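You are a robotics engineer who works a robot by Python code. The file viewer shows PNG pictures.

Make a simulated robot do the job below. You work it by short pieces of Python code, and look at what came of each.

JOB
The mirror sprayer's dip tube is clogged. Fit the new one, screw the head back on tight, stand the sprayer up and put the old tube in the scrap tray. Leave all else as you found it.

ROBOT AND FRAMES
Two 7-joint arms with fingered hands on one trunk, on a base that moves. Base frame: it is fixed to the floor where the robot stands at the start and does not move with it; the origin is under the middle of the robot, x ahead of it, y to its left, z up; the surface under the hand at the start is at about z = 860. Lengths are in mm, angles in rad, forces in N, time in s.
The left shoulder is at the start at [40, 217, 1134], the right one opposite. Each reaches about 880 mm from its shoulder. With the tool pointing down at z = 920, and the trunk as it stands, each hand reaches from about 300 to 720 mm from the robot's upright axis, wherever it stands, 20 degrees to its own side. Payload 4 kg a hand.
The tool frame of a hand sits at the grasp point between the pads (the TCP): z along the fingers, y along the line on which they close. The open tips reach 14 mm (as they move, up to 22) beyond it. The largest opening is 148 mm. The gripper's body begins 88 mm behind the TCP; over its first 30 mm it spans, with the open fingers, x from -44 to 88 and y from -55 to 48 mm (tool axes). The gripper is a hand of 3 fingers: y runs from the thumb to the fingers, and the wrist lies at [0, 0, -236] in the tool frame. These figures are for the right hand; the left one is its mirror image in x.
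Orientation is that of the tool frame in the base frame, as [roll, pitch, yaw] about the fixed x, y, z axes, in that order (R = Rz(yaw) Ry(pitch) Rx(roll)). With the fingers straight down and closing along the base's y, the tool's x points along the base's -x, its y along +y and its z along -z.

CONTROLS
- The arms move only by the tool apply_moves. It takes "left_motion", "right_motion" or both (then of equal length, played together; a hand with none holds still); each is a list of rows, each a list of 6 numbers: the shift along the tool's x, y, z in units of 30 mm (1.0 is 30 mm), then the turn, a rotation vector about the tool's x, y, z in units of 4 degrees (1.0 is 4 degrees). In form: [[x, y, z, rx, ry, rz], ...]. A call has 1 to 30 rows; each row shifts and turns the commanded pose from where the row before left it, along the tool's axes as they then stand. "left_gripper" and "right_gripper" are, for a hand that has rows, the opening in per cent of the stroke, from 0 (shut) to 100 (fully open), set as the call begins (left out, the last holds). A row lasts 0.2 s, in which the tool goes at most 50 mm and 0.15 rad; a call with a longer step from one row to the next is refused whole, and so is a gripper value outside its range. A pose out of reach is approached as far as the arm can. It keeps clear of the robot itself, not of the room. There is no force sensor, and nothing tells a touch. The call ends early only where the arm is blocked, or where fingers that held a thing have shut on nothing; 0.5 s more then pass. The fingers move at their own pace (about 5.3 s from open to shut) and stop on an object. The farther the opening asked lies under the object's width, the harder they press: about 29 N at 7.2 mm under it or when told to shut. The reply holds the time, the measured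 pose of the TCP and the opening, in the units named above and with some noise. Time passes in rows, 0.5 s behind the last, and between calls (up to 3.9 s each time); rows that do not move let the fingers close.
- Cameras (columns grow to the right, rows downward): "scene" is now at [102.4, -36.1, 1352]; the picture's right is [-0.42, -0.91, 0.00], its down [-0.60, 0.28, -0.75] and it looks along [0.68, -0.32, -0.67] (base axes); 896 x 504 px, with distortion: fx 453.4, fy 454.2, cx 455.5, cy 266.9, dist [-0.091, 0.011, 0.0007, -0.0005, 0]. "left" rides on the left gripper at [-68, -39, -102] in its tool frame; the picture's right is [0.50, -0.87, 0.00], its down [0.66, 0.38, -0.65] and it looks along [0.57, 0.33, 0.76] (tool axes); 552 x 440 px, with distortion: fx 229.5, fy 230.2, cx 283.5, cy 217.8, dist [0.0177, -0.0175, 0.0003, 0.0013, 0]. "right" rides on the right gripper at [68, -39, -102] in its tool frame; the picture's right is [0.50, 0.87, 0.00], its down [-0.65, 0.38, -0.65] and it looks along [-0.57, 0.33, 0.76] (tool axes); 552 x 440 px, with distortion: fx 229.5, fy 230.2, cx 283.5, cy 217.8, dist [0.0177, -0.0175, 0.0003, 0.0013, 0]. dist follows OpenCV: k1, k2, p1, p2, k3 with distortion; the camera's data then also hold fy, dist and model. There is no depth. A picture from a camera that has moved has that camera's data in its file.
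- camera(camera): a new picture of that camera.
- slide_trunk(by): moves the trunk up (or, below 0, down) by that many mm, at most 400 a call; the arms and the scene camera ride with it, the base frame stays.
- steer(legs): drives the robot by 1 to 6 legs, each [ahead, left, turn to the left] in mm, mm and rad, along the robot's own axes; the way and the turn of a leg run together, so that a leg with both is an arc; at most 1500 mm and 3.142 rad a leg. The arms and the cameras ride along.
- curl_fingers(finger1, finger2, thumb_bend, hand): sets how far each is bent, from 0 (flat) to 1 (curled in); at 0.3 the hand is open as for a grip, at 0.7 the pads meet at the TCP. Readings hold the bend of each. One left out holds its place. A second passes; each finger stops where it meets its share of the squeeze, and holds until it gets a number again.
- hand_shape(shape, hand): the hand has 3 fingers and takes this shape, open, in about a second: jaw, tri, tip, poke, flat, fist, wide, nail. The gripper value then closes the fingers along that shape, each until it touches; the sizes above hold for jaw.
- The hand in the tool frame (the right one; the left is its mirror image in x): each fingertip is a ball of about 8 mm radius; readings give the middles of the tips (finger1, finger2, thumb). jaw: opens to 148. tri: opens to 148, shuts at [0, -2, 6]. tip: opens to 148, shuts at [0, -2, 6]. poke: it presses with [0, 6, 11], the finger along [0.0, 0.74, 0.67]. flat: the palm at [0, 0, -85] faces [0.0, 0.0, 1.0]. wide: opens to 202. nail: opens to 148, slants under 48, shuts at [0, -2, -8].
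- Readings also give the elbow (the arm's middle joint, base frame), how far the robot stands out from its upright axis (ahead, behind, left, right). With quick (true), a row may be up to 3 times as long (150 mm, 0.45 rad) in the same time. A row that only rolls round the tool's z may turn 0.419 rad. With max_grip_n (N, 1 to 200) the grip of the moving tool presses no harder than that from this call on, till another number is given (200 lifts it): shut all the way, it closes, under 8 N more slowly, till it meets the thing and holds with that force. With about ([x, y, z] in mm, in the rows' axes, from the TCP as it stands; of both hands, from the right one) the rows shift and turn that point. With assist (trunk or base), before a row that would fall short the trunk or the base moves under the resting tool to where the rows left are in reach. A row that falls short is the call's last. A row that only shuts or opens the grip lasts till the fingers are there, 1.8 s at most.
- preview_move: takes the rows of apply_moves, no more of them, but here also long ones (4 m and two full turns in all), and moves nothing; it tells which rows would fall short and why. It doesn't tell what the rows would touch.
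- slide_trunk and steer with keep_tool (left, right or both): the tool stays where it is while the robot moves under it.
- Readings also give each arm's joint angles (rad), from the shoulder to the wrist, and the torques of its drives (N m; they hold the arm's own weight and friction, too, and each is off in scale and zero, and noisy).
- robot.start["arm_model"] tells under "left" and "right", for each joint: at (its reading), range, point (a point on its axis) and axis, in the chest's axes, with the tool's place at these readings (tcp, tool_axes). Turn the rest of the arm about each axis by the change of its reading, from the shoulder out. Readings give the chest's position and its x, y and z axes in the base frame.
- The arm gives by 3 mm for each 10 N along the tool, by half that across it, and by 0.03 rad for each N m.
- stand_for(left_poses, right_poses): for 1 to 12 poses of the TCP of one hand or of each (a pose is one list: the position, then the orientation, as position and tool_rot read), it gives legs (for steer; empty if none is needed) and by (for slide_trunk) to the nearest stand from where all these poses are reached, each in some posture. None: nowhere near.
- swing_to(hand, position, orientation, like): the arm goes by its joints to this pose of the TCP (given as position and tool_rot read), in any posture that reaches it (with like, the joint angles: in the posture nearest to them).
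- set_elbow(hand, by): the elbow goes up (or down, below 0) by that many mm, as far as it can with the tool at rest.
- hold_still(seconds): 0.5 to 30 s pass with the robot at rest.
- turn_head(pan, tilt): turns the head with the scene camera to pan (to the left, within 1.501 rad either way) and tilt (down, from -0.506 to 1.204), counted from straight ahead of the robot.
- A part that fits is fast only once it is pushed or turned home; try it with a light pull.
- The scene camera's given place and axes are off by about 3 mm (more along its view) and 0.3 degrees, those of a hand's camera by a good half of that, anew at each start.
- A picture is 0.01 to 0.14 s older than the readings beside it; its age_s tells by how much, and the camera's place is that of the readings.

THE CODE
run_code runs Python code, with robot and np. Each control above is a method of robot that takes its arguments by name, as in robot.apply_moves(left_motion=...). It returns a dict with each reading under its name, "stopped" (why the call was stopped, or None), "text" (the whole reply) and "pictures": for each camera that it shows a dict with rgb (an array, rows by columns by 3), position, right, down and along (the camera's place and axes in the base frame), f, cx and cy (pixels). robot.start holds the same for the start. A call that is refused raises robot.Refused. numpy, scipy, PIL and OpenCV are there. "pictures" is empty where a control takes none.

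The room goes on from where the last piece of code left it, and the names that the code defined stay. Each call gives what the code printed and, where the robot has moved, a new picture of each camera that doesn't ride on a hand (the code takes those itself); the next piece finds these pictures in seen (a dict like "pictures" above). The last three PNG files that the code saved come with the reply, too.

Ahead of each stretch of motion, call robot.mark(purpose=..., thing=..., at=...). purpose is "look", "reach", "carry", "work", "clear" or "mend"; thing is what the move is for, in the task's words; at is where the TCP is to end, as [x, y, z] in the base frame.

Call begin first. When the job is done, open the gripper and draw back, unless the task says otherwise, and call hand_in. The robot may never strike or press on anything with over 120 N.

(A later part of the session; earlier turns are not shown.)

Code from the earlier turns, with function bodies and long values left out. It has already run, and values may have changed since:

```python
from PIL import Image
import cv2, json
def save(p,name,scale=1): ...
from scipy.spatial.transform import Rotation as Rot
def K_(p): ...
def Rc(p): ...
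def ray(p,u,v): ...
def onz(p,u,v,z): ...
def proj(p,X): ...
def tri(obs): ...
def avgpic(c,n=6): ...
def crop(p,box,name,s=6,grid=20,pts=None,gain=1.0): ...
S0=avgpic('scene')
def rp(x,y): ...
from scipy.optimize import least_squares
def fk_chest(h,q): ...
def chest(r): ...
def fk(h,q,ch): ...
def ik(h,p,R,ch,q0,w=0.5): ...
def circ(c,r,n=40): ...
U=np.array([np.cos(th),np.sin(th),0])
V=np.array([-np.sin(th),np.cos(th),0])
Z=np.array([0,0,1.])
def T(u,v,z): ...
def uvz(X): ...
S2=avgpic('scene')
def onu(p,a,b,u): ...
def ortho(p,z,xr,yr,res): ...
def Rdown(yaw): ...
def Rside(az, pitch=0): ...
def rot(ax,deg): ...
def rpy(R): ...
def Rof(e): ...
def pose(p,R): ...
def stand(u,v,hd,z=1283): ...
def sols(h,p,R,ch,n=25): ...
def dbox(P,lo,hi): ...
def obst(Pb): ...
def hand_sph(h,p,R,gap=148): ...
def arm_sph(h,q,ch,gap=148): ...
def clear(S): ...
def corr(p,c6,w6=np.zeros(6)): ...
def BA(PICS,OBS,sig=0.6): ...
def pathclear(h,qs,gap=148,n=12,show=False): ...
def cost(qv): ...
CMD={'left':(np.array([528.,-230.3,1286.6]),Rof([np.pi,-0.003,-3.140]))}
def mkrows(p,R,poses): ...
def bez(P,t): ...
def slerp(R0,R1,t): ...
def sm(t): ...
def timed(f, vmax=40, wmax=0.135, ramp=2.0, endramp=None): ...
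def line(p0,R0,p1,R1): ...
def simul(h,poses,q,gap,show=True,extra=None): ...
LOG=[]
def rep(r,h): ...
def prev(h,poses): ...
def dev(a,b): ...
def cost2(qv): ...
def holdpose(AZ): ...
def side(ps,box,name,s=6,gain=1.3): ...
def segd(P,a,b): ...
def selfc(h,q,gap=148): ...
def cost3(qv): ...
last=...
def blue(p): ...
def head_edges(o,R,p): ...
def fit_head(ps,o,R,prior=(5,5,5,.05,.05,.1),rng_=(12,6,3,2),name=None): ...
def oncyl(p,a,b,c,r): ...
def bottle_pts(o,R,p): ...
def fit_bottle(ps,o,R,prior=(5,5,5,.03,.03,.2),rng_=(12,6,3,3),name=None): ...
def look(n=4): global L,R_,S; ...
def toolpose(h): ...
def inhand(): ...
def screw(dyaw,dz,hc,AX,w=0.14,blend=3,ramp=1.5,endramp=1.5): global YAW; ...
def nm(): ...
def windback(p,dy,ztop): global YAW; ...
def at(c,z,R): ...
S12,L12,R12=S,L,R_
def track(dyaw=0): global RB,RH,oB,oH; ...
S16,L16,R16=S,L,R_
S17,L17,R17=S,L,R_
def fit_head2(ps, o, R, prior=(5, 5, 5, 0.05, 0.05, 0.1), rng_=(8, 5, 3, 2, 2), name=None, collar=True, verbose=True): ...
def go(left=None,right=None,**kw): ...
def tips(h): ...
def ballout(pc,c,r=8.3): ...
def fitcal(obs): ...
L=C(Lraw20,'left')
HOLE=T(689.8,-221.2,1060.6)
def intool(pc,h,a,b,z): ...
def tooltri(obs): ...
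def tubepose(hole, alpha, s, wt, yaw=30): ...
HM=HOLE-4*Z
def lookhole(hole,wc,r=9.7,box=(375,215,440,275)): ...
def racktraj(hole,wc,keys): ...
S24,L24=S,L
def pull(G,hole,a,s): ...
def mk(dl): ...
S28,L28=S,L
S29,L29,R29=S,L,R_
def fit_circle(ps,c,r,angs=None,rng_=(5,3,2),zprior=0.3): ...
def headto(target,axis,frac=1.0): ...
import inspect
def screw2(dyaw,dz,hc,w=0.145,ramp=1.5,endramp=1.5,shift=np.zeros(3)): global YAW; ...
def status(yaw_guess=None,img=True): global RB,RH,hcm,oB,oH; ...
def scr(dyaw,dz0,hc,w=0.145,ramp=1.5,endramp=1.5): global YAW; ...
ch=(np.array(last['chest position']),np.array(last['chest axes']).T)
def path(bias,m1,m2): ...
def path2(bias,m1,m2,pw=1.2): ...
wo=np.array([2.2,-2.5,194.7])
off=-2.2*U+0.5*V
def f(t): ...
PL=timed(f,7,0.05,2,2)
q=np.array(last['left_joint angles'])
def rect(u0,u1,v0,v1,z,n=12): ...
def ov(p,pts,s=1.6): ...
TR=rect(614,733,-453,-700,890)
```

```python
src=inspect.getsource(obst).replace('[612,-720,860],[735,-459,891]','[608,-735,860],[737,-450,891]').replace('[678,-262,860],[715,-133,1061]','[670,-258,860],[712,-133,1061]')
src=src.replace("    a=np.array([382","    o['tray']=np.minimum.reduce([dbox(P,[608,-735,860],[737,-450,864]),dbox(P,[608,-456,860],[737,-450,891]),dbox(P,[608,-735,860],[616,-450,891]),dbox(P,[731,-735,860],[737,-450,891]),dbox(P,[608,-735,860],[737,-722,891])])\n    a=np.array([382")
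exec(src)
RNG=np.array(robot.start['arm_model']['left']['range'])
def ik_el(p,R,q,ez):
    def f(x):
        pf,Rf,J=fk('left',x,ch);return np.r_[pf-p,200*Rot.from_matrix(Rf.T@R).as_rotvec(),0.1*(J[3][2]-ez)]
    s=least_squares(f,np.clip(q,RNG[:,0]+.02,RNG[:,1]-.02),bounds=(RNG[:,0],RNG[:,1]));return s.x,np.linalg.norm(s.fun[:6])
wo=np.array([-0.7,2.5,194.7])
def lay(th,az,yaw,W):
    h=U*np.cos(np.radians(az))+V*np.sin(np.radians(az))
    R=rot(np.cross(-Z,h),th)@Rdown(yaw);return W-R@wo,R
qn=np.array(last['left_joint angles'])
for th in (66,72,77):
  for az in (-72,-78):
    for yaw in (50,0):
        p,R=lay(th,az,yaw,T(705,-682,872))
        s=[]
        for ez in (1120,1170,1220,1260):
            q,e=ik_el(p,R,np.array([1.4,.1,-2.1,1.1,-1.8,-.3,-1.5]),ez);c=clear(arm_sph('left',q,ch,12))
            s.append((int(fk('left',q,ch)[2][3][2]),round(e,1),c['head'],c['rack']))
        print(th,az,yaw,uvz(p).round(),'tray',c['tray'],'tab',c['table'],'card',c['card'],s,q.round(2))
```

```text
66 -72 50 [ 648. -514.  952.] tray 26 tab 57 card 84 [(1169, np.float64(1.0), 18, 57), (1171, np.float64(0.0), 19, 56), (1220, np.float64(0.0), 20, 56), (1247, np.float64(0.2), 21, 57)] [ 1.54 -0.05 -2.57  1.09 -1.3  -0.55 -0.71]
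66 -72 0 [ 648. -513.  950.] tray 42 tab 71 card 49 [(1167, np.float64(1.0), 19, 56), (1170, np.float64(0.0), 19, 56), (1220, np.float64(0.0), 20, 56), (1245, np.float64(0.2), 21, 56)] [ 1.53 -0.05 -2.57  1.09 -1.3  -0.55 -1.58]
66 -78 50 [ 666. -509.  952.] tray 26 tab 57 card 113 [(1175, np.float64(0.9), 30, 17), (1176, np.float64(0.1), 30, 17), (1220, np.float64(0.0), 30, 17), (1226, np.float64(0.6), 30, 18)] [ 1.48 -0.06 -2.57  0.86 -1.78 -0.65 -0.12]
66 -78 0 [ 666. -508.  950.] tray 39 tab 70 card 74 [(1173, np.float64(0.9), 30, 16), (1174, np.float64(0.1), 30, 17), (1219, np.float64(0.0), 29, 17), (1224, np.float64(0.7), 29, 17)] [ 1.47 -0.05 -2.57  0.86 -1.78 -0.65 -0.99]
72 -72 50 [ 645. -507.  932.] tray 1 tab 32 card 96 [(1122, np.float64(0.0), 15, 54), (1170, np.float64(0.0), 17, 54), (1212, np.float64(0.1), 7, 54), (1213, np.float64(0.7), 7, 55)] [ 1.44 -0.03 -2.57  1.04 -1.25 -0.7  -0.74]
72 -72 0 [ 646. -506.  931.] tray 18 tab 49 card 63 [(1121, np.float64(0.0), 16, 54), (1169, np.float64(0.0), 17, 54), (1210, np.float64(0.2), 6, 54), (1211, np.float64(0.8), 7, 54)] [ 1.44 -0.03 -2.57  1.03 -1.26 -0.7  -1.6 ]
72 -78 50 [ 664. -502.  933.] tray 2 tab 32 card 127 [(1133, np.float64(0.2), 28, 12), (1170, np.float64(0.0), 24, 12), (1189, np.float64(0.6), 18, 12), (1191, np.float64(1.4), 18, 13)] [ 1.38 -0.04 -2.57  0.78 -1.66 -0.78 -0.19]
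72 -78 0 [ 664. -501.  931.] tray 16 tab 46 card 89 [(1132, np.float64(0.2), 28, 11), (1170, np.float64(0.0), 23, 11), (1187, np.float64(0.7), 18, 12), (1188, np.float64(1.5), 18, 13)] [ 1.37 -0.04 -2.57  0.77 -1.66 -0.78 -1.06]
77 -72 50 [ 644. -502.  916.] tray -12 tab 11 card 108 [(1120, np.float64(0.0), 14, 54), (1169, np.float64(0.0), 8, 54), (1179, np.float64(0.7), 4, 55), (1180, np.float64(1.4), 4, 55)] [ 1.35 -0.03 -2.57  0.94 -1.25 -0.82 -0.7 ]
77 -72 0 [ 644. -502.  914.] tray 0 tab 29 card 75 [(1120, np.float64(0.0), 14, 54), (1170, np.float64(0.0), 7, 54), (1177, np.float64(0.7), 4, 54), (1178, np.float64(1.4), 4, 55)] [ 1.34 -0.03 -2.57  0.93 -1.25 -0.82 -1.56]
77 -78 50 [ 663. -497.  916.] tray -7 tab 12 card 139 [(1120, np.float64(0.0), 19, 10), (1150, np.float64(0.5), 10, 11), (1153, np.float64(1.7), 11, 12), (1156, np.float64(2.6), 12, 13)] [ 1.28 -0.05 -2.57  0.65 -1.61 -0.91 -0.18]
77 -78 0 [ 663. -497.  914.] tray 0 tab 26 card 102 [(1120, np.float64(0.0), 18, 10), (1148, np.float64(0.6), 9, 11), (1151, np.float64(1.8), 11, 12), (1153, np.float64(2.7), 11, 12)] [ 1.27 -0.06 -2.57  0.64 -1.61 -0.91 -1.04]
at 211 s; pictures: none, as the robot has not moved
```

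```python
def arm_sph(h,q,ch,gap=148):
    p,R,J=fk(h,q,ch); S=[hand_sph(h,p,R,gap)]
    a=(J[4]-J[5]);a/=np.linalg.norm(a)
    S.append([[*J[5],48],[*(J[5]+R[:,2]*35),42],[*J[3],62]])
    S.append([[*(J[5]+a*s),r] for s,r in ((30,44),(60,42),(90,40),(120,40),(150,40),(180,45),(210,48),(240,50),(270,52))])
    b=J[2]-J[1];b/=np.linalg.norm(b)
    S.append([[*(J[1]+b*s),48] for s in np.linspace(100,330,7)])
    return np.vstack(S)
def ovarm(p,q,s=1.8):
    im=cv2.resize(np.clip(p['rgb']*1.2,0,255).astype(np.uint8),None,fx=s,fy=s,interpolation=cv2.INTER_CUBIC)
    for x in arm_sph('left',q,ch,12):
        d=x[:3]-p['position'];D=np.linalg.norm(d);d/=D
        if d@np.array(p['along'])<.6: continue
        e1=np.cross(d,Z);e1/=np.linalg.norm(e1);e2=np.cross(d,e1);an=np.linspace(0,2*np.pi,40)
        P=x[:3]+x[3]/np.sqrt(1-(x[3]/D)**2)*(np.cos(an)[:,None]*e1+np.sin(an)[:,None]*e2)
        cv2.polylines(im,[((proj(p,P)+.5)*s).astype(np.int32)],True,(255,255,0),1)
    return im
qs={round(rr['clock'],1):np.array(rr['left_joint angles']) for rr,c in LOG}
Image.fromarray(np.vstack([ovarm(S24,qs[109.0]),ovarm(S29,qs[140.3])])).save(nm())
for th in (62,66,70,73):
  for az in (-70,-74,-77):
        p,R=lay(th,az,5,T(702,-684,872))
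        s=[]
        for ez in (1120,1170,1220,1280):
            q,e=ik_el(p,R,np.array([1.4,.1,-2.1,1.1,-1.8,-.3,-1.5]),ez);c=clear(arm_sph('left',q,ch,12))
            s.append((int(fk('left',q,ch)[2][3][2]),c['head'],c['rack']))
        print(th,az,uvz(p).round(),'tray',c['tray'],'card',c['card'],s,q.round(2))
```

```text
62 -70 [ 641. -522.  962.] tray 56 card 32 [(1120, 15, 74), (1170, 24, 74), (1220, 32, 74), (1272, 39, 74)] [ 1.61 -0.08 -2.57  1.17 -1.15 -0.44 -1.67]
62 -74 [ 652. -519.  962.] tray 54 card 47 [(1204, 42, 49), (1205, 43, 49), (1220, 45, 49), (1261, 52, 49)] [ 1.58 -0.07 -2.57  1.05 -1.56 -0.47 -1.23]
62 -77 [ 661. -516.  962.] tray 53 card 59 [(1203, 50, 31), (1204, 51, 31), (1219, 53, 32), (1250, 59, 32)] [ 1.55 -0.07 -2.57  0.94 -1.81 -0.53 -0.91]
66 -70 [ 639. -517.  950.] tray 40 card 39 [(1120, 18, 71), (1170, 24, 71), (1219, 25, 71), (1252, 28, 71)] [ 1.55 -0.06 -2.57  1.16 -1.1  -0.55 -1.71]
66 -74 [ 651. -513.  950.] tray 38 card 55 [(1171, 38, 44), (1173, 39, 44), (1219, 39, 44), (1241, 40, 44)] [ 1.52 -0.05 -2.57  1.04 -1.45 -0.56 -1.32]
66 -77 [ 660. -511.  950.] tray 37 card 67 [(1174, 46, 25), (1175, 46, 25), (1220, 46, 25), (1231, 46, 25)] [ 1.49 -0.05 -2.57  0.92 -1.69 -0.61 -1.03]
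70 -70 [ 637. -512.  937.] tray 24 card 47 [(1127, 20, 70), (1169, 24, 70), (1220, 20, 70), (1229, 19, 70)] [ 1.49 -0.04 -2.57  1.13 -1.09 -0.65 -1.71]
70 -74 [ 649. -508.  937.] tray 22 card 64 [(1140, 36, 42), (1170, 38, 42), (1217, 30, 42), (1219, 30, 42)] [ 1.46 -0.04 -2.57  1.   -1.39 -0.66 -1.36]
70 -77 [ 659. -506.  937.] tray 21 card 77 [(1145, 46, 21), (1170, 44, 21), (1206, 34, 21), (1208, 35, 22)] [ 1.43 -0.04 -2.57  0.88 -1.61 -0.7  -1.08]
73 -70 [ 636. -509.  927.] tray 12 card 54 [(1120, 19, 70), (1169, 22, 70), (1209, 14, 70), (1211, 14, 70)] [ 1.44 -0.03 -2.57  1.09 -1.09 -0.73 -1.7 ]
73 -74 [ 649. -505.  927.] tray 11 card 72 [(1120, 34, 41), (1169, 36, 41), (1199, 24, 41), (1200, 25, 42)] [ 1.41 -0.03 -2.57  0.96 -1.37 -0.73 -1.36]
73 -77 [ 658. -503.  928.] tray 10 card 85 [(1125, 43, 20), (1170, 35, 20), (1187, 26, 20), (1189, 27, 21)] [ 1.38 -0.04 -2.57  0.83 -1.57 -0.78 -1.1 ]
at 211 s; pictures: p120.png
```

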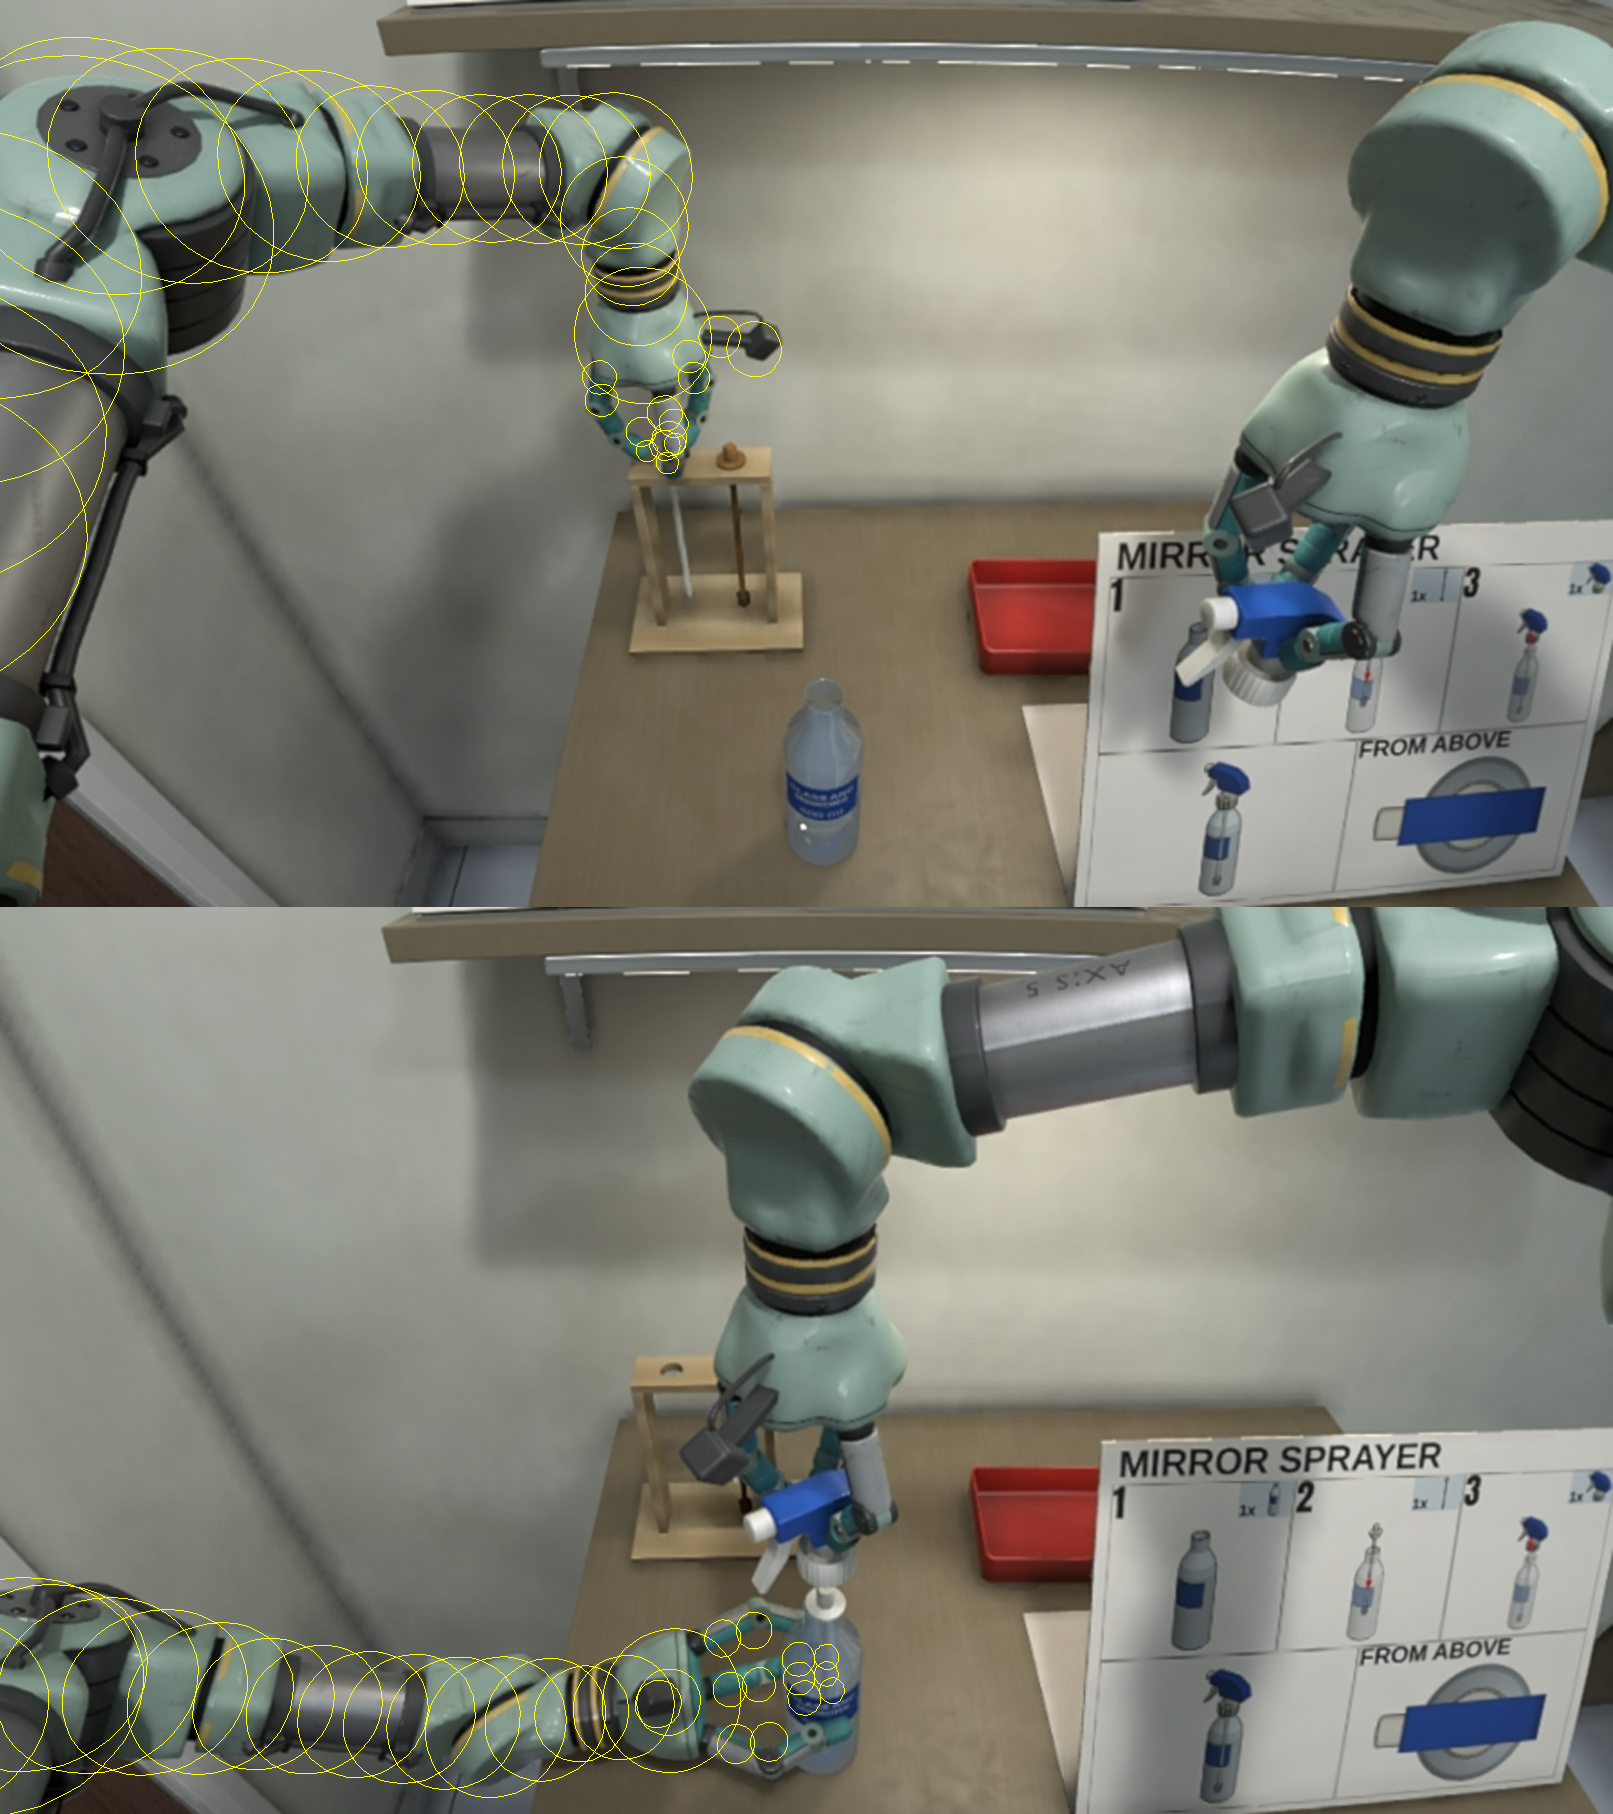

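```python
p0,R0=CMD['left'];W0=p0+R0@wo
WA=T(694,-655,900);pA,RA=lay(54,-75,10,WA)
WB=T(700,-682,873);pB,RBl=lay(71,-75,5,WB)
def fA(t):
    R=slerp(R0,RA,t);W=bez([W0,W0-150*V-12*U+5*Z,WA+110*Z+110*V-12*U,WA],t);return W-R@wo,R
PA=timed(fA,26,0.09,3,4)
def fB(t):
    R=slerp(RA,RBl,t);W=WA+(WB-WA)*t;return W-R@wo,R
PB=timed(fB,14,0.06,2,3)
ex=[[0,0,z,7] for z in (15,60,100,150,195)]
print(len(PA),len(PB));prev('left',PA);prev('left',(PA+PB)[-1::-2][::-1])
qa,c=simul('left',PA,qn,9,True,ex);print(c)
print(simul('left',PB,qa,9,True,ex))
```

```text
19 9
every row is in reach
left fingertips at the last pose, as now bent (base frame): [[727.0, -406.0, 1022.0], [726.0, -394.0, 1006.0], [711.0, -405.0, 1010.0]]
left hand would fall short: row 14 (row 14: joint 7 at its end (1 is at the shoulder); short by 7.0 mm and 0.035 rad; another posture of the arm reaches the last pose; with assist the robot looks for a place from which the rows are in reach)
left fingertips at the last pose, as now bent (base frame): [[724.0, -406.0, 947.0], [728.0, -398.0, 929.0], [711.0, -408.0, 932.0]]
[ 618. -225. 1264.] [ 2.33  0.4  -2.13  1.57 -1.6   1.47 -2.07] 0.0 el [ 385.   11. 1511.] [('x_rack', 12), ('shelf', 17), ('x_shelf', 129)]
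[ 616. -238. 1264.] [ 2.32  0.4  -2.11  1.58 -1.58  1.44 -2.05] 0.0 el [ 387.   11. 1509.] [('x_rack', 12), ('shelf', 20), ('x_shelf', 130)]
[ 614. -258. 1260.] [ 2.3   0.4  -2.08  1.59 -1.57  1.37 -2.01] 0.0 el [ 391.   10. 1504.] [('x_rack', 23), ('shelf', 24), ('x_shelf', 134)]
[ 612. -283. 1252.] [ 2.26  0.4  -2.04  1.61 -1.57  1.3  -1.96] 0.0 el [ 399.    8. 1494.] [('shelf', 30), ('x_rack', 57), ('x_shelf', 142)]
[ 612. -306. 1241.] [ 2.21  0.39 -2.01  1.62 -1.57  1.22 -1.92] 0.0 el [ 408.    4. 1482.] [('shelf', 38), ('x_rack', 92), ('x_shelf', 152)]
[ 613. -328. 1228.] [ 2.16  0.39 -1.99  1.63 -1.59  1.14 -1.88] 0.0 el [ 417.    0. 1469.] [('shelf', 48), ('x_rack', 117), ('x_card', 156)]
[ 614. -349. 1213.] [ 2.11  0.38 -1.96  1.63 -1.61  1.06 -1.84] 0.0 el [ 427.   -4. 1453.] [('shelf', 52), ('x_card', 138), ('x_rack', 140)]
[ 616. -369. 1197.] [ 2.05  0.37 -1.95  1.63 -1.63  0.98 -1.81] 0.0 el [ 436.  -10. 1437.] [('shelf', 53), ('x_card', 126), ('card', 132)]
[ 619. -387. 1179.] [ 1.99  0.35 -1.94  1.61 -1.65  0.9  -1.78] 0.0 el [ 445.  -16. 1419.] [('shelf', 52), ('card', 113), ('x_card', 114)]
[ 622. -405. 1161.] [ 1.94  0.34 -1.94  1.6  -1.67  0.82 -1.76] 0.0 el [ 452.  -24. 1401.] [('shelf', 56), ('card', 98), ('x_card', 108)]
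[ 625. -421. 1141.] [ 1.88  0.32 -1.94  1.57 -1.68  0.74 -1.75] 0.0 el [ 459.  -31. 1383.] [('shelf', 66), ('card', 79), ('x_card', 100)]
[ 629. -437. 1121.] [ 1.82  0.3  -1.94  1.53 -1.68  0.66 -1.76] 0.0 el [ 465.  -39. 1362.] [('card', 63), ('shelf', 81), ('x_tray', 92)]
[ 633. -452. 1101.] [ 1.76  0.28 -1.93  1.49 -1.67  0.59 -1.79] 0.0 el [ 469.  -47. 1340.] [('card', 54), ('x_tray', 78), ('x_table', 96)]
[ 637. -466. 1080.] [ 1.69  0.25 -1.93  1.43 -1.63  0.52 -1.84] 0.0 el [ 472.  -57. 1318.] [('card', 54), ('x_tray', 65), ('x_table', 80)]
[ 642. -479. 1058.] [ 1.63  0.23 -1.92  1.36 -1.56  0.45 -1.94] 0.0 el [ 474.  -66. 1294.] [('card', 42), ('x_tray', 52), ('x_table', 64)]
[ 646. -490. 1039.] [ 1.56  0.2  -1.91  1.29 -1.46  0.41 -2.08] 0.0 el [ 474.  -75. 1272.] [('card', 31), ('x_tray', 42), ('x_table', 50)]
[ 648. -497. 1025.] [ 1.51  0.19 -1.89  1.23 -1.36  0.38 -2.21] 0.0 el [ 472.  -82. 1255.] [('card', 27), ('x_tray', 36), ('x_table', 40)]
[ 650. -501. 1016.] [ 1.48  0.17 -1.87  1.19 -1.31  0.38 -2.3 ] 0.0 el [ 471.  -86. 1243.] [('card', 28), ('x_tray', 30), ('x_table', 34)]
[ 651. -503. 1013.] [ 1.47  0.17 -1.87  1.18 -1.28  0.38 -2.33] 0.0 el [ 471.  -88. 1240.] [('card', 28), ('x_tray', 28), ('x_table', 32)]
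{'table': 134, 'shelf': 17, 'rack': 81, 'tray': 110, 'card': 27, 'bottle': 114, 'head': 80, 'x_table': 32, 'x_shelf': 129, 'x_rack': 12, 'x_tray': 28, 'x_card': 98, 'x_bottle': 192, 'x_head': 167}
[ 651. -503. 1010.] [ 1.46  0.17 -1.86  1.18 -1.27  0.36 -2.34] 0.0 el [ 470.  -86. 1235.] [('x_tray', 27), ('card', 28), ('x_table', 31)]
[ 650. -502. 1001.] [ 1.42  0.19 -1.83  1.18 -1.26  0.33 -2.39] 0.0 el [ 468.  -82. 1221.] [('x_tray', 23), ('x_table', 27), ('card', 31)]
[ 650. -502.  989.] [ 1.34  0.2  -1.77  1.17 -1.25  0.3  -2.49] 0.0 el [ 463.  -76. 1197.] [('x_tray', 19), ('x_table', 23), ('card', 37)]
[ 649. -502.  977.] [ 1.26  0.21 -1.68  1.14 -1.24  0.3  -2.62] 0.0 el [ 456.  -73. 1170.] [('x_tray', 15), ('x_table', 19), ('rack', 43)]
[ 649. -502.  965.] [ 1.17  0.21 -1.57  1.11 -1.22  0.32 -2.78] 0.0 el [ 445.  -72. 1142.] [('x_tray', 11), ('x_table', 15), ('rack', 38)]
[ 650. -503.  953.] [ 1.08  0.19 -1.45  1.06 -1.19  0.36 -2.96] 0.0 el [ 433.  -75. 1116.] [('x_tray', 7), ('x_table', 11), ('rack', 37)]
[ 650. -504.  943.] [ 0.9   0.14 -1.1   1.03 -1.57  0.56 -3.  ] 2.1 el [ 403.  -88. 1069.] [('x_tray', 3), ('x_table', 7), ('head', 22)]
[ 650. -504.  937.] [ 0.89  0.14 -1.09  1.03 -1.57  0.53 -3.  ] 6.5 el [ 399.  -88. 1064.] [('x_tray', 1), ('x_table', 5), ('head', 18)]
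[ 650. -504.  935.] [ 0.88  0.13 -1.09  1.03 -1.57  0.52 -3.  ] 8.1 el [ 398.  -88. 1062.] [('x_tray', 1), ('x_table', 5), ('head', 17)]
(array([ 0.88 ,  0.135, -1.093,  1.034, -1.571,  0.519, -3.002]), {'table': 53, 'shelf': 165, 'rack': 37, 'tray': 22, 'card': 28, 'bottle': 31, 'head': 17, 'x_table': 5, 'x_shelf': 371, 'x_rack': 234, 'x_tray': 1, 'x_card': 159, 'x_bottle': 263, 'x_head': 257})
at 211 s; pictures: scene
```

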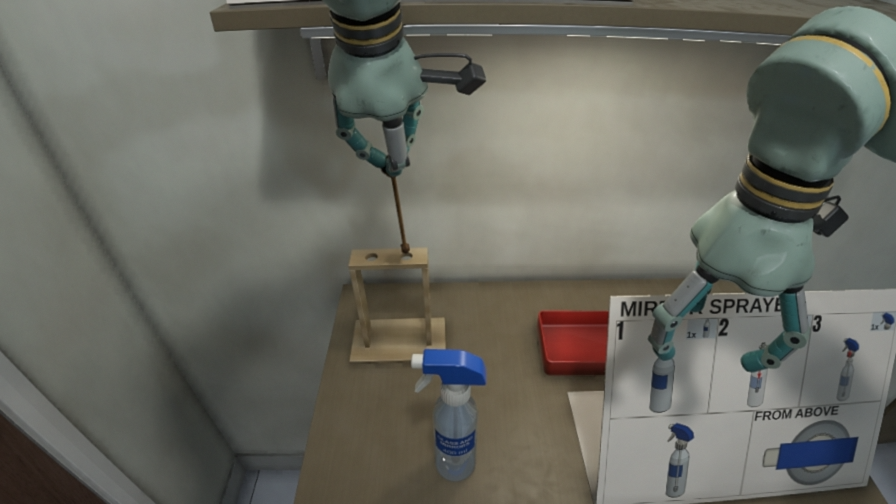

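```python
def mk(yA,yB,az,thB,WA=T(694,-655,900),WB=T(700,-682,873)):
    pA,RA0=lay(54,az,30,WA);pB,RB_=lay(thB,az,yB,WB);RA=lay(54,az,yA,WA)[1]
    def fA(t):
        R=slerp(R0,RA0,t)@rot(Z,-(yA-30)*t**1.6);W=bez([W0,W0-150*V-12*U+5*Z,WA+110*Z+110*V-12*U,WA],t);return W-R@wo,R
    def fB(t):
        R=slerp(RA,RB_,t);W=WA+(WB-WA)*t;return W-R@wo,R
    return timed(fA,26,0.12,3,4),timed(fB,14,0.08,2,3)
for yA,yB,az,th in ((95,110,-75,71),(95,110,-76.5,71),(35,35,-75,68)):
    PA,PB=mk(yA,yB,az,th)
    print(yA,yB,az,th,len(PA),len(PB));prev('left',(PA+PB)[-1::-2][::-1])
    qa,c=simul('left',PA,qn,9,False,ex);print(qa,c)
    print(simul('left',PB,qa,9,True,ex))
```

```text
95 110 -75 71 19 9
every row is in reach
left fingertips at the last pose, as now bent (base frame): [[731.0, -399.0, 934.0], [712.0, -406.0, 933.0], [723.0, -409.0, 950.0]]
[ 1.526  0.147 -1.97   1.169 -1.058  0.315 -0.948] {'table': 136, 'shelf': 17, 'rack': 83, 'tray': 108, 'card': 65, 'bottle': 118, 'head': 86, 'x_table': 35, 'x_shelf': 128, 'x_rack': 12, 'x_tray': 31, 'x_card': 103, 'x_bottle': 194, 'x_head': 173}
[ 652. -504. 1013.] [ 1.51  0.15 -1.96  1.17 -1.03  0.3  -0.97] 0.0 el [ 472.  -94. 1252.] [('x_tray', 29), ('x_table', 33), ('card', 74)]
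[ 653. -503. 1004.] [ 1.46  0.17 -1.91  1.16 -1.02  0.29 -1.01] 0.0 el [ 470.  -88. 1234.] [('x_tray', 26), ('x_table', 30), ('rack', 65)]
[ 653. -503.  992.] [ 1.39  0.18 -1.85  1.14 -0.98  0.28 -1.09] 0.0 el [ 466.  -83. 1210.] [('x_tray', 22), ('x_table', 26), ('rack', 49)]
[ 653. -503.  980.] [ 1.3   0.19 -1.76  1.11 -0.97  0.29 -1.17] 0.0 el [ 460.  -79. 1183.] [('x_tray', 18), ('x_table', 22), ('rack', 38)]
[ 653. -503.  968.] [ 1.22  0.19 -1.66  1.08 -0.95  0.31 -1.26] 0.0 el [ 451.  -77. 1157.] [('x_tray', 14), ('x_table', 18), ('rack', 32)]
[ 653. -503.  957.] [ 1.13  0.19 -1.55  1.04 -0.94  0.33 -1.36] 0.0 el [ 440.  -78. 1131.] [('x_tray', 10), ('x_table', 14), ('rack', 32)]
[ 652. -504.  947.] [ 1.07  0.17 -1.47  1.   -0.92  0.36 -1.45] 0.0 el [ 430.  -81. 1111.] [('x_tray', 7), ('x_table', 11), ('rack', 33)]
[ 652. -505.  941.] [ 1.03  0.16 -1.41  0.97 -0.91  0.38 -1.5 ] 0.0 el [ 424.  -84. 1100.] [('x_tray', 5), ('x_table', 9), ('tray', 29)]
[ 652. -505.  939.] [ 1.02  0.16 -1.41  0.96 -0.88  0.39 -1.53] 0.0 el [ 422.  -85. 1098.] [('x_tray', 4), ('x_table', 8), ('tray', 27)]
(array([ 1.02 ,  0.159, -1.406,  0.963, -0.885,  0.385, -1.534]), {'table': 57, 'shelf': 150, 'rack': 32, 'tray': 27, 'card': 74, 'bottle': 46, 'head': 33, 'x_table': 8, 'x_shelf': 369, 'x_rack': 236, 'x_tray': 4, 'x_card': 159, 'x_bottle': 266, 'x_head': 258})
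95 110 -76.5 71 19 9
every row is in reach
left fingertips at the last pose, as now bent (base frame): [[735.0, -397.0, 934.0], [717.0, -404.0, 934.0], [728.0, -407.0, 950.0]]
[ 1.499  0.148 -1.92   1.123 -1.021  0.384 -1.052] {'table': 136, 'shelf': 17, 'rack': 78, 'tray': 110, 'card': 71, 'bottle': 123, 'head': 87, 'x_table': 35, 'x_shelf': 128, 'x_rack': 12, 'x_tray': 31, 'x_card': 106, 'x_bottle': 194, 'x_head': 175}
[ 656. -503. 1013.] [ 1.49  0.15 -1.91  1.12 -0.99  0.37 -1.07] 0.0 el [ 471.  -94. 1244.] [('x_tray', 30), ('x_table', 34), ('rack', 73)]
[ 657. -502. 1004.] [ 1.43  0.17 -1.86  1.11 -0.98  0.37 -1.12] 0.0 el [ 469.  -89. 1226.] [('x_tray', 26), ('x_table', 30), ('rack', 59)]
[ 657. -502.  992.] [ 1.37  0.18 -1.81  1.08 -0.9   0.35 -1.21] 0.0 el [ 465.  -85. 1205.] [('x_tray', 22), ('x_table', 26), ('rack', 42)]
[ 658. -501.  980.] [ 1.29  0.18 -1.73  1.06 -0.88  0.36 -1.29] 0.0 el [ 459.  -82. 1180.] [('x_tray', 18), ('x_table', 22), ('rack', 29)]
[ 658. -502.  968.] [ 1.22  0.18 -1.64  1.02 -0.87  0.38 -1.37] 0.0 el [ 450.  -82. 1156.] [('x_tray', 14), ('x_table', 18), ('rack', 23)]
[ 657. -502.  957.] [ 1.14  0.17 -1.55  0.98 -0.85  0.4  -1.47] 0.0 el [ 441.  -84. 1133.] [('x_tray', 10), ('x_table', 14), ('rack', 22)]
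[ 657. -503.  947.] [ 1.08  0.16 -1.48  0.94 -0.8   0.42 -1.57] 0.0 el [ 432.  -87. 1116.] [('x_tray', 7), ('x_table', 11), ('rack', 23)]
[ 657. -504.  941.] [ 1.05  0.15 -1.44  0.91 -0.79  0.44 -1.62] 0.0 el [ 427.  -90. 1106.] [('x_tray', 5), ('x_table', 9), ('rack', 24)]
[ 656. -504.  939.] [ 1.04  0.14 -1.43  0.9  -0.77  0.45 -1.64] 0.0 el [ 426.  -92. 1104.] [('x_tray', 4), ('x_table', 8), ('rack', 24)]
(array([ 1.043,  0.144, -1.433,  0.898, -0.767,  0.449, -1.643]), {'table': 58, 'shelf': 157, 'rack': 22, 'tray': 27, 'card': 80, 'bottle': 54, 'head': 38, 'x_table': 8, 'x_shelf': 368, 'x_rack': 235, 'x_tray': 4, 'x_card': 162, 'x_bottle': 268, 'x_head': 260})
35 35 -75 68 19 8
every row is in reach
left fingertips at the last pose, as now bent (base frame): [[730.0, -407.0, 955.0], [723.0, -402.0, 936.0], [712.0, -414.0, 948.0]]
[ 1.488  0.164 -1.897  1.178 -1.226  0.358 -1.91 ] {'table': 132, 'shelf': 17, 'rack': 82, 'tray': 104, 'card': 50, 'bottle': 115, 'head': 81, 'x_table': 33, 'x_shelf': 128, 'x_rack': 12, 'x_tray': 29, 'x_card': 103, 'x_bottle': 194, 'x_head': 173}
[ 651. -503. 1011.] [ 1.48  0.17 -1.9   1.18 -1.21  0.34 -1.93] 0.0 el [ 471.  -89. 1241.] [('x_tray', 27), ('x_table', 31), ('card', 60)]
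[ 651. -504. 1002.] [ 1.44  0.18 -1.87  1.17 -1.17  0.31 -1.99] 0.0 el [ 469.  -85. 1227.] [('x_tray', 24), ('x_table', 28), ('card', 59)]
[ 650. -504.  989.] [ 1.36  0.19 -1.81  1.15 -1.15  0.29 -2.08] 0.0 el [ 465.  -81. 1203.] [('x_tray', 19), ('x_table', 23), ('rack', 53)]
[ 650. -505.  977.] [ 1.28  0.19 -1.72  1.12 -1.14  0.29 -2.2 ] 0.0 el [ 457.  -78. 1176.] [('x_tray', 14), ('x_table', 18), ('rack', 43)]
[ 650. -506.  964.] [ 1.23  0.19 -1.7   1.08 -0.93  0.27 -2.44] 0.0 el [ 452.  -80. 1159.] [('x_tray', 9), ('x_table', 13), ('rack', 38)]
[ 651. -507.  954.] [ 1.16  0.18 -1.62  1.04 -0.88  0.29 -2.59] 0.0 el [ 444.  -82. 1139.] [('x_tray', 5), ('x_table', 9), ('tray', 30)]
[ 651. -508.  948.] [ 1.13  0.17 -1.58  1.02 -0.83  0.3  -2.69] 0.0 el [ 438.  -84. 1128.] [('x_tray', 2), ('x_table', 6), ('tray', 23)]
[ 651. -508.  946.] [ 1.12  0.17 -1.58  1.01 -0.79  0.31 -2.74] 0.0 el [ 437.  -85. 1126.] [('x_tray', 2), ('x_table', 6), ('tray', 20)]
(array([ 1.121,  0.168, -1.577,  1.006, -0.787,  0.306, -2.743]), {'table': 51, 'shelf': 160, 'rack': 37, 'tray': 20, 'card': 59, 'bottle': 52, 'head': 37, 'x_table': 6, 'x_shelf': 371, 'x_rack': 240, 'x_tray': 2, 'x_card': 159, 'x_bottle': 264, 'x_head': 257})
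at 211 s; pictures: scene
```

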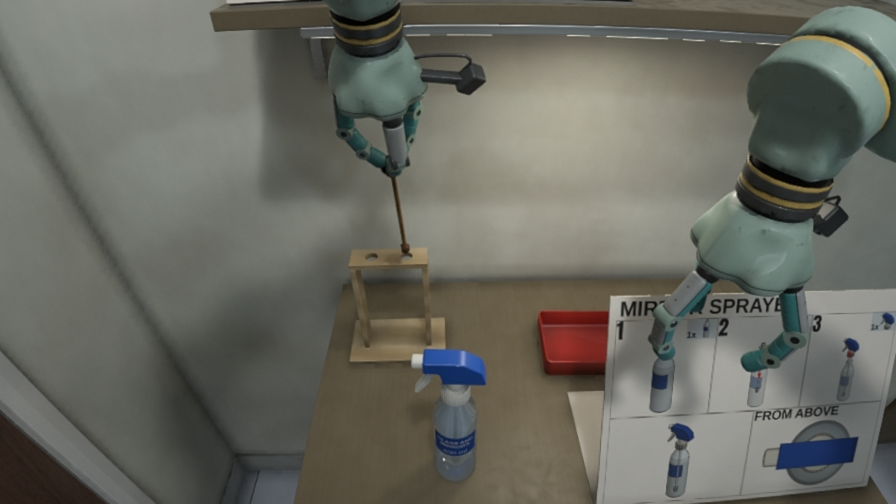

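```python
PA,PB=mk(95,110,-75,71)
robot.mark(purpose='carry',thing='old dip tube into the scrap tray',at=PB[-1][0].tolist())
r=go(left=PA)
look();ch=(np.array(last['chest position']),np.array(last['chest axes']).T)
qn=np.array(last['left_joint angles']);print(clear(arm_sph('left',qn,ch,9)))
TR=rect(611,734,-453,-730,890);p,R=CMD['left'];pts=np.vstack([TR,p+R@wo])
Image.fromarray(np.hstack([ov(L,pts),ov(R_,pts)])).save(nm())
```

```text
left t 215.7 stop None pos [ 721.7 -401.3 1018.8] err [ 0.8 -1.3  2.6] [ 2. -7.  3.] gap 7.9
   q [1.428, 0.195, -1.74, 1.22, -1.539, 0.468, -0.719] tq [21.02, -0.53, 6.23, 1.53, 0.02, -0.44, 0.02] tips [[-11.8, 5.4, 4.5], [10.0, 5.8, 4.9], [0.0, -10.9, 6.1]] el [ 468.  -79. 1229.] chz 1283.6
["left joints allow a turn about the tool's z of: [2.094, -5.585]"]
{'table': 143, 'shelf': 172, 'rack': 91, 'tray': 115, 'card': 66, 'bottle': 117, 'head': 78}
at 216 s; pictures: scene, p121.png
```

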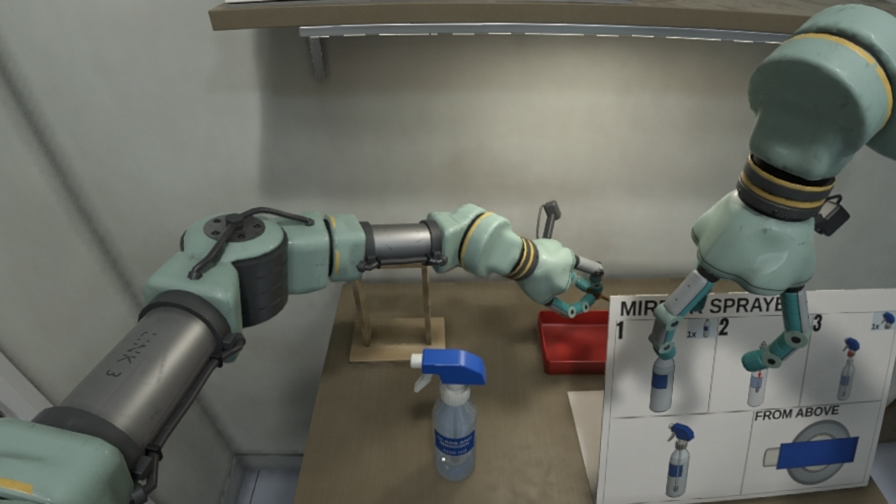

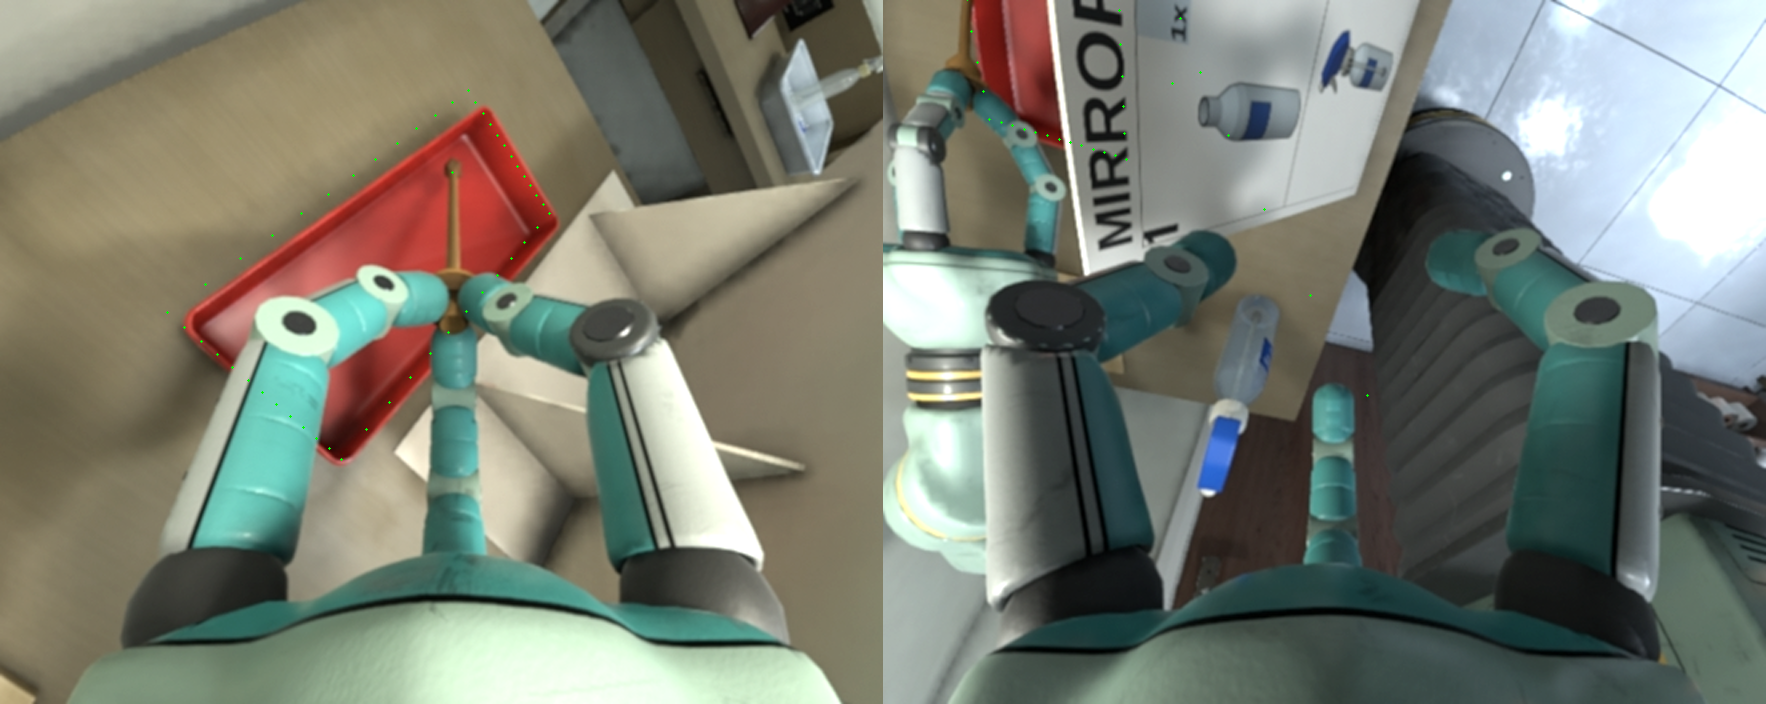

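```python
cl={'far-left':(183,328),'near-left':(340,468),'far-right':(487,105),'near-right':(561,221)}
for k,(a,b) in cl.items(): print(k,uvz(onz(L,a/1.6-.5,b/1.6-.5,890)).round())
for k,s in (('far-left',(537.5,309.5)),('near-left',(546.5,362))):
    a,b=cl[k];X,e=tri([(L,a/1.6-.5,b/1.6-.5),(S,*s)]);print(k,uvz(X).round(1),e)
pA,RA=CMD['left'];WA=pA+RA@wo
def mkB(th,az,yB,WB):
    pB,RB_=lay(th,az,yB,WB)
    def fB(t):
        R=slerp(RA,RB_,t);W=WA+(WB-WA)*t;return W-R@wo,R
    return timed(fB,12,0.06,2,3)
for th,az,WB in ((72,-76,T(696,-684,870)),(73,-77,T(694,-688,870)),(74,-78,T(692,-688,870))):
    PB=mkB(th,az,108,WB);prev('left',PB);print(simul('left',PB,qn,9,True,ex))
    for ez in (1050,1080,1120,1160):
        q,e=ik_el(*PB[-1],simul('left',PB,qn,9,False)[0],ez);c=clear(arm_sph('left',q,ch,30));print('   ',int(fk('left',q,ch)[2][3][2]),q.round(2),c)
```

```text
far-left [ 724. -452.  890.]
near-left [ 608. -449.  890.]
far-right [ 717. -740.  890.]
near-right [ 597. -738.  890.]
far-left [ 722.2 -450.8  903.8] [np.float64(1.0169103316381896), np.float64(1.0169103316379142)]
near-left [ 609.7 -448.2  894.9] [np.float64(0.340557082312682), np.float64(0.3405570823125514)]
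every row is in reach
left fingertips at the last pose, as now bent (base frame): [[731.0, -399.0, 929.0], [711.0, -406.0, 927.0], [722.0, -409.0, 944.0]]
[ 652. -504. 1013.] [ 1.4   0.19 -1.74  1.18 -1.45  0.46 -0.81] 0.0 el [ 469.  -83. 1219.] [('x_tray', 30), ('x_table', 34), ('head', 73)]
[ 653. -503. 1005.] [ 1.37  0.2  -1.72  1.17 -1.4   0.43 -0.85] 0.0 el [ 467.  -80. 1207.] [('x_tray', 26), ('x_table', 30), ('rack', 66)]
[ 653. -503.  994.] [ 1.32  0.2  -1.7   1.15 -1.31  0.38 -0.94] 0.0 el [ 463.  -77. 1191.] [('x_tray', 22), ('x_table', 26), ('rack', 51)]
[ 653. -502.  983.] [ 1.27  0.2  -1.67  1.12 -1.2   0.36 -1.06] 0.0 el [ 458.  -76. 1174.] [('x_tray', 18), ('x_table', 22), ('rack', 39)]
[ 652. -502.  971.] [ 1.19  0.2  -1.58  1.09 -1.17  0.37 -1.16] 0.0 el [ 450.  -75. 1150.] [('x_tray', 15), ('x_table', 19), ('rack', 32)]
[ 652. -503.  960.] [ 1.14  0.2  -1.54  1.06 -1.04  0.36 -1.31] 0.0 el [ 443.  -76. 1133.] [('x_tray', 11), ('x_table', 15), ('rack', 30)]
[ 652. -504.  949.] [ 1.08  0.18 -1.48  1.01 -0.93  0.38 -1.46] 0.0 el [ 434.  -80. 1116.] [('x_tray', 7), ('x_table', 11), ('rack', 30)]
[ 651. -504.  940.] [ 1.03  0.17 -1.41  0.97 -0.91  0.41 -1.56] 0.0 el [ 425.  -84. 1100.] [('x_tray', 4), ('x_table', 8), ('tray', 27)]
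[ 651. -505.  934.] [ 1.    0.15 -1.38  0.94 -0.85  0.43 -1.64] 0.0 el [ 421.  -88. 1093.] [('x_tray', 2), ('x_table', 6), ('tray', 21)]
[ 651. -505.  932.] [ 1.    0.15 -1.38  0.93 -0.83  0.43 -1.67] 0.0 el [ 419.  -89. 1091.] [('x_tray', 1), ('x_table', 5), ('tray', 19)]
(array([ 0.997,  0.15 , -1.376,  0.929, -0.831,  0.431, -1.669]), {'table': 50, 'shelf': 179, 'rack': 30, 'tray': 19, 'card': 74, 'bottle': 46, 'head': 32, 'x_table': 5, 'x_shelf': 368, 'x_rack': 235, 'x_tray': 1, 'x_card': 159, 'x_bottle': 266, 'x_head': 258})
    1050 [ 0.83  0.07 -0.91  0.93 -1.55  0.68 -1.47] {'table': 47, 'shelf': 332, 'rack': 32, 'tray': 17, 'card': 126, 'bottle': 32, 'head': 17}
    1080 [ 0.95  0.14 -1.26  0.93 -1.04  0.48 -1.58] {'table': 47, 'shelf': 330, 'rack': 32, 'tray': 17, 'card': 126, 'bottle': 44, 'head': 29}
    1119 [ 1.11  0.16 -1.66  0.93 -0.17  0.36 -2.06] {'table': 47, 'shelf': 284, 'rack': 32, 'tray': 17, 'card': 126, 'bottle': 51, 'head': 39}
    1159 [ 1.26  0.11 -2.06  0.93  0.68  0.45 -2.64] {'table': 47, 'shelf': 238, 'rack': 32, 'tray': 17, 'card': 126, 'bottle': 55, 'head': 43}
every row is in reach
left fingertips at the last pose, as now bent (base frame): [[732.0, -401.0, 925.0], [712.0, -409.0, 924.0], [723.0, -411.0, 940.0]]
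[ 652. -504. 1013.] [ 1.4   0.19 -1.74  1.18 -1.45  0.46 -0.81] 0.0 el [ 469.  -83. 1219.] [('x_tray', 30), ('x_table', 34), ('head', 73)]
[ 653. -504. 1005.] [ 1.37  0.19 -1.72  1.16 -1.38  0.42 -0.87] 0.0 el [ 467.  -80. 1207.] [('x_tray', 26), ('x_table', 30), ('rack', 65)]
[ 653. -503.  993.] [ 1.32  0.2  -1.7   1.14 -1.27  0.39 -0.98] 0.0 el [ 463.  -78. 1190.] [('x_tray', 22), ('x_table', 26), ('rack', 49)]
[ 653. -503.  981.] [ 1.26  0.2  -1.66  1.11 -1.15  0.37 -1.12] 0.0 el [ 457.  -77. 1171.] [('x_tray', 18), ('x_table', 22), ('rack', 36)]
[ 653. -503.  970.] [ 1.2   0.2  -1.61  1.07 -1.02  0.36 -1.28] 0.0 el [ 451.  -78. 1153.] [('x_tray', 14), ('x_table', 18), ('rack', 29)]
[ 653. -504.  958.] [ 1.15  0.19 -1.56  1.02 -0.89  0.37 -1.45] 0.0 el [ 443.  -80. 1135.] [('x_tray', 11), ('x_table', 15), ('rack', 27)]
[ 652. -505.  947.] [ 1.09  0.17 -1.5   0.97 -0.8   0.4  -1.6 ] 0.0 el [ 434.  -85. 1116.] [('x_tray', 7), ('x_table', 11), ('rack', 26)]
[ 652. -506.  937.] [ 1.05  0.15 -1.47  0.91 -0.67  0.43 -1.75] 0.0 el [ 428.  -91. 1105.] [('x_tray', 4), ('x_table', 8), ('tray', 24)]
[ 652. -507.  931.] [ 1.02  0.14 -1.44  0.88 -0.64  0.46 -1.82] 0.0 el [ 423.  -95. 1097.] [('x_tray', 2), ('x_table', 6), ('tray', 17)]
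[ 651. -507.  929.] [ 1.02  0.13 -1.44  0.87 -0.62  0.47 -1.85] 0.0 el [ 422.  -97. 1095.] [('x_tray', 1), ('x_table', 5), ('tray', 15)]
(array([ 1.017,  0.131, -1.435,  0.866, -0.62 ,  0.467, -1.845]), {'table': 46, 'shelf': 179, 'rack': 26, 'tray': 15, 'card': 74, 'bottle': 48, 'head': 34, 'x_table': 5, 'x_shelf': 368, 'x_rack': 236, 'x_tray': 1, 'x_card': 159, 'x_bottle': 266, 'x_head': 258})
    1050 [ 0.82  0.05 -0.87  0.87 -1.51  0.72 -1.57] {'table': 43, 'shelf': 339, 'rack': 27, 'tray': 14, 'card': 130, 'bottle': 32, 'head': 18}
    1080 [ 0.95  0.12 -1.26  0.87 -0.93  0.53 -1.7 ] {'table': 43, 'shelf': 330, 'rack': 27, 'tray': 14, 'card': 130, 'bottle': 44, 'head': 29}
    1119 [ 1.12  0.13 -1.7   0.87 -0.07  0.43 -2.16] {'table': 43, 'shelf': 285, 'rack': 27, 'tray': 14, 'card': 130, 'bottle': 53, 'head': 39}
    1160 [ 1.27  0.08 -2.13  0.87  0.72  0.54 -2.66] {'table': 43, 'shelf': 236, 'rack': 27, 'tray': 14, 'card': 130, 'bottle': 56, 'head': 41}
every row is in reach
left fingertips at the last pose, as now bent (base frame): [[733.0, -400.0, 922.0], [713.0, -407.0, 921.0], [724.0, -409.0, 937.0]]
[ 652. -504. 1014.] [ 1.41  0.19 -1.74  1.18 -1.45  0.46 -0.81] 0.0 el [ 469.  -83. 1220.] [('x_tray', 30), ('x_table', 34), ('head', 73)]
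[ 653. -503. 1006.] [ 1.36  0.2  -1.7   1.16 -1.41  0.45 -0.87] 0.0 el [ 467.  -80. 1205.] [('x_tray', 27), ('x_table', 31), ('rack', 66)]
[ 653. -503.  995.] [ 1.31  0.2  -1.67  1.14 -1.31  0.41 -0.98] 0.0 el [ 463.  -78. 1189.] [('x_tray', 23), ('x_table', 27), ('rack', 50)]
[ 654. -502.  985.] [ 1.27  0.2  -1.64  1.11 -1.18  0.39 -1.11] 0.0 el [ 458.  -77. 1173.] [('x_tray', 20), ('x_table', 24), ('rack', 37)]
[ 654. -502.  974.] [ 1.19  0.2  -1.56  1.07 -1.15  0.42 -1.22] 0.0 el [ 450.  -77. 1150.] [('x_tray', 16), ('x_table', 20), ('rack', 27)]
[ 654. -502.  963.] [ 1.12  0.19 -1.47  1.03 -1.11  0.45 -1.33] 0.0 el [ 441.  -79. 1129.] [('x_tray', 13), ('x_table', 17), ('rack', 23)]
[ 654. -503.  953.] [ 1.06  0.17 -1.38  0.98 -1.07  0.48 -1.45] 0.0 el [ 431.  -84. 1110.] [('x_tray', 10), ('x_table', 14), ('rack', 22)]
[ 653. -504.  942.] [ 1.    0.14 -1.31  0.92 -1.03  0.53 -1.58] 0.0 el [ 421.  -91. 1094.] [('x_tray', 6), ('x_table', 10), ('rack', 21)]
[ 653. -505.  933.] [ 0.98  0.13 -1.3   0.86 -0.9   0.55 -1.72] 0.0 el [ 416.  -97. 1087.] [('x_tray', 3), ('x_table', 7), ('tray', 19)]
[ 653. -506.  928.] [ 0.97  0.11 -1.29  0.82 -0.83  0.57 -1.8 ] 0.0 el [ 413. -102. 1083.] [('x_tray', 2), ('x_table', 6), ('tray', 14)]
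[ 652. -506.  926.] [ 0.96  0.11 -1.29  0.81 -0.81  0.57 -1.82] 0.0 el [ 412. -104. 1082.] [('x_tray', 1), ('x_table', 5), ('tray', 12)]
(array([ 0.962,  0.106, -1.287,  0.808, -0.813,  0.573, -1.823]), {'table': 43, 'shelf': 179, 'rack': 21, 'tray': 12, 'card': 74, 'bottle': 48, 'head': 32, 'x_table': 5, 'x_shelf': 368, 'x_rack': 234, 'x_tray': 1, 'x_card': 159, 'x_bottle': 266, 'x_head': 258})
    1050 [ 0.82  0.03 -0.83  0.81 -1.48  0.78 -1.66] {'table': 40, 'shelf': 345, 'rack': 22, 'tray': 10, 'card': 135, 'bottle': 32, 'head': 19}
    1080 [ 0.95  0.1  -1.26  0.81 -0.85  0.58 -1.81] {'table': 40, 'shelf': 330, 'rack': 22, 'tray': 10, 'card': 135, 'bottle': 47, 'head': 31}
    1119 [ 1.12  0.11 -1.74  0.81  0.01  0.51 -2.25] {'table': 40, 'shelf': 285, 'rack': 22, 'tray': 10, 'card': 135, 'bottle': 55, 'head': 41}
    1159 [ 1.27  0.05 -2.22  0.81  0.77  0.64 -2.68] {'table': 40, 'shelf': 234, 'rack': 22, 'tray': 10, 'card': 135, 'bottle': 58, 'head': 37}
at 216 s; pictures: scene
```

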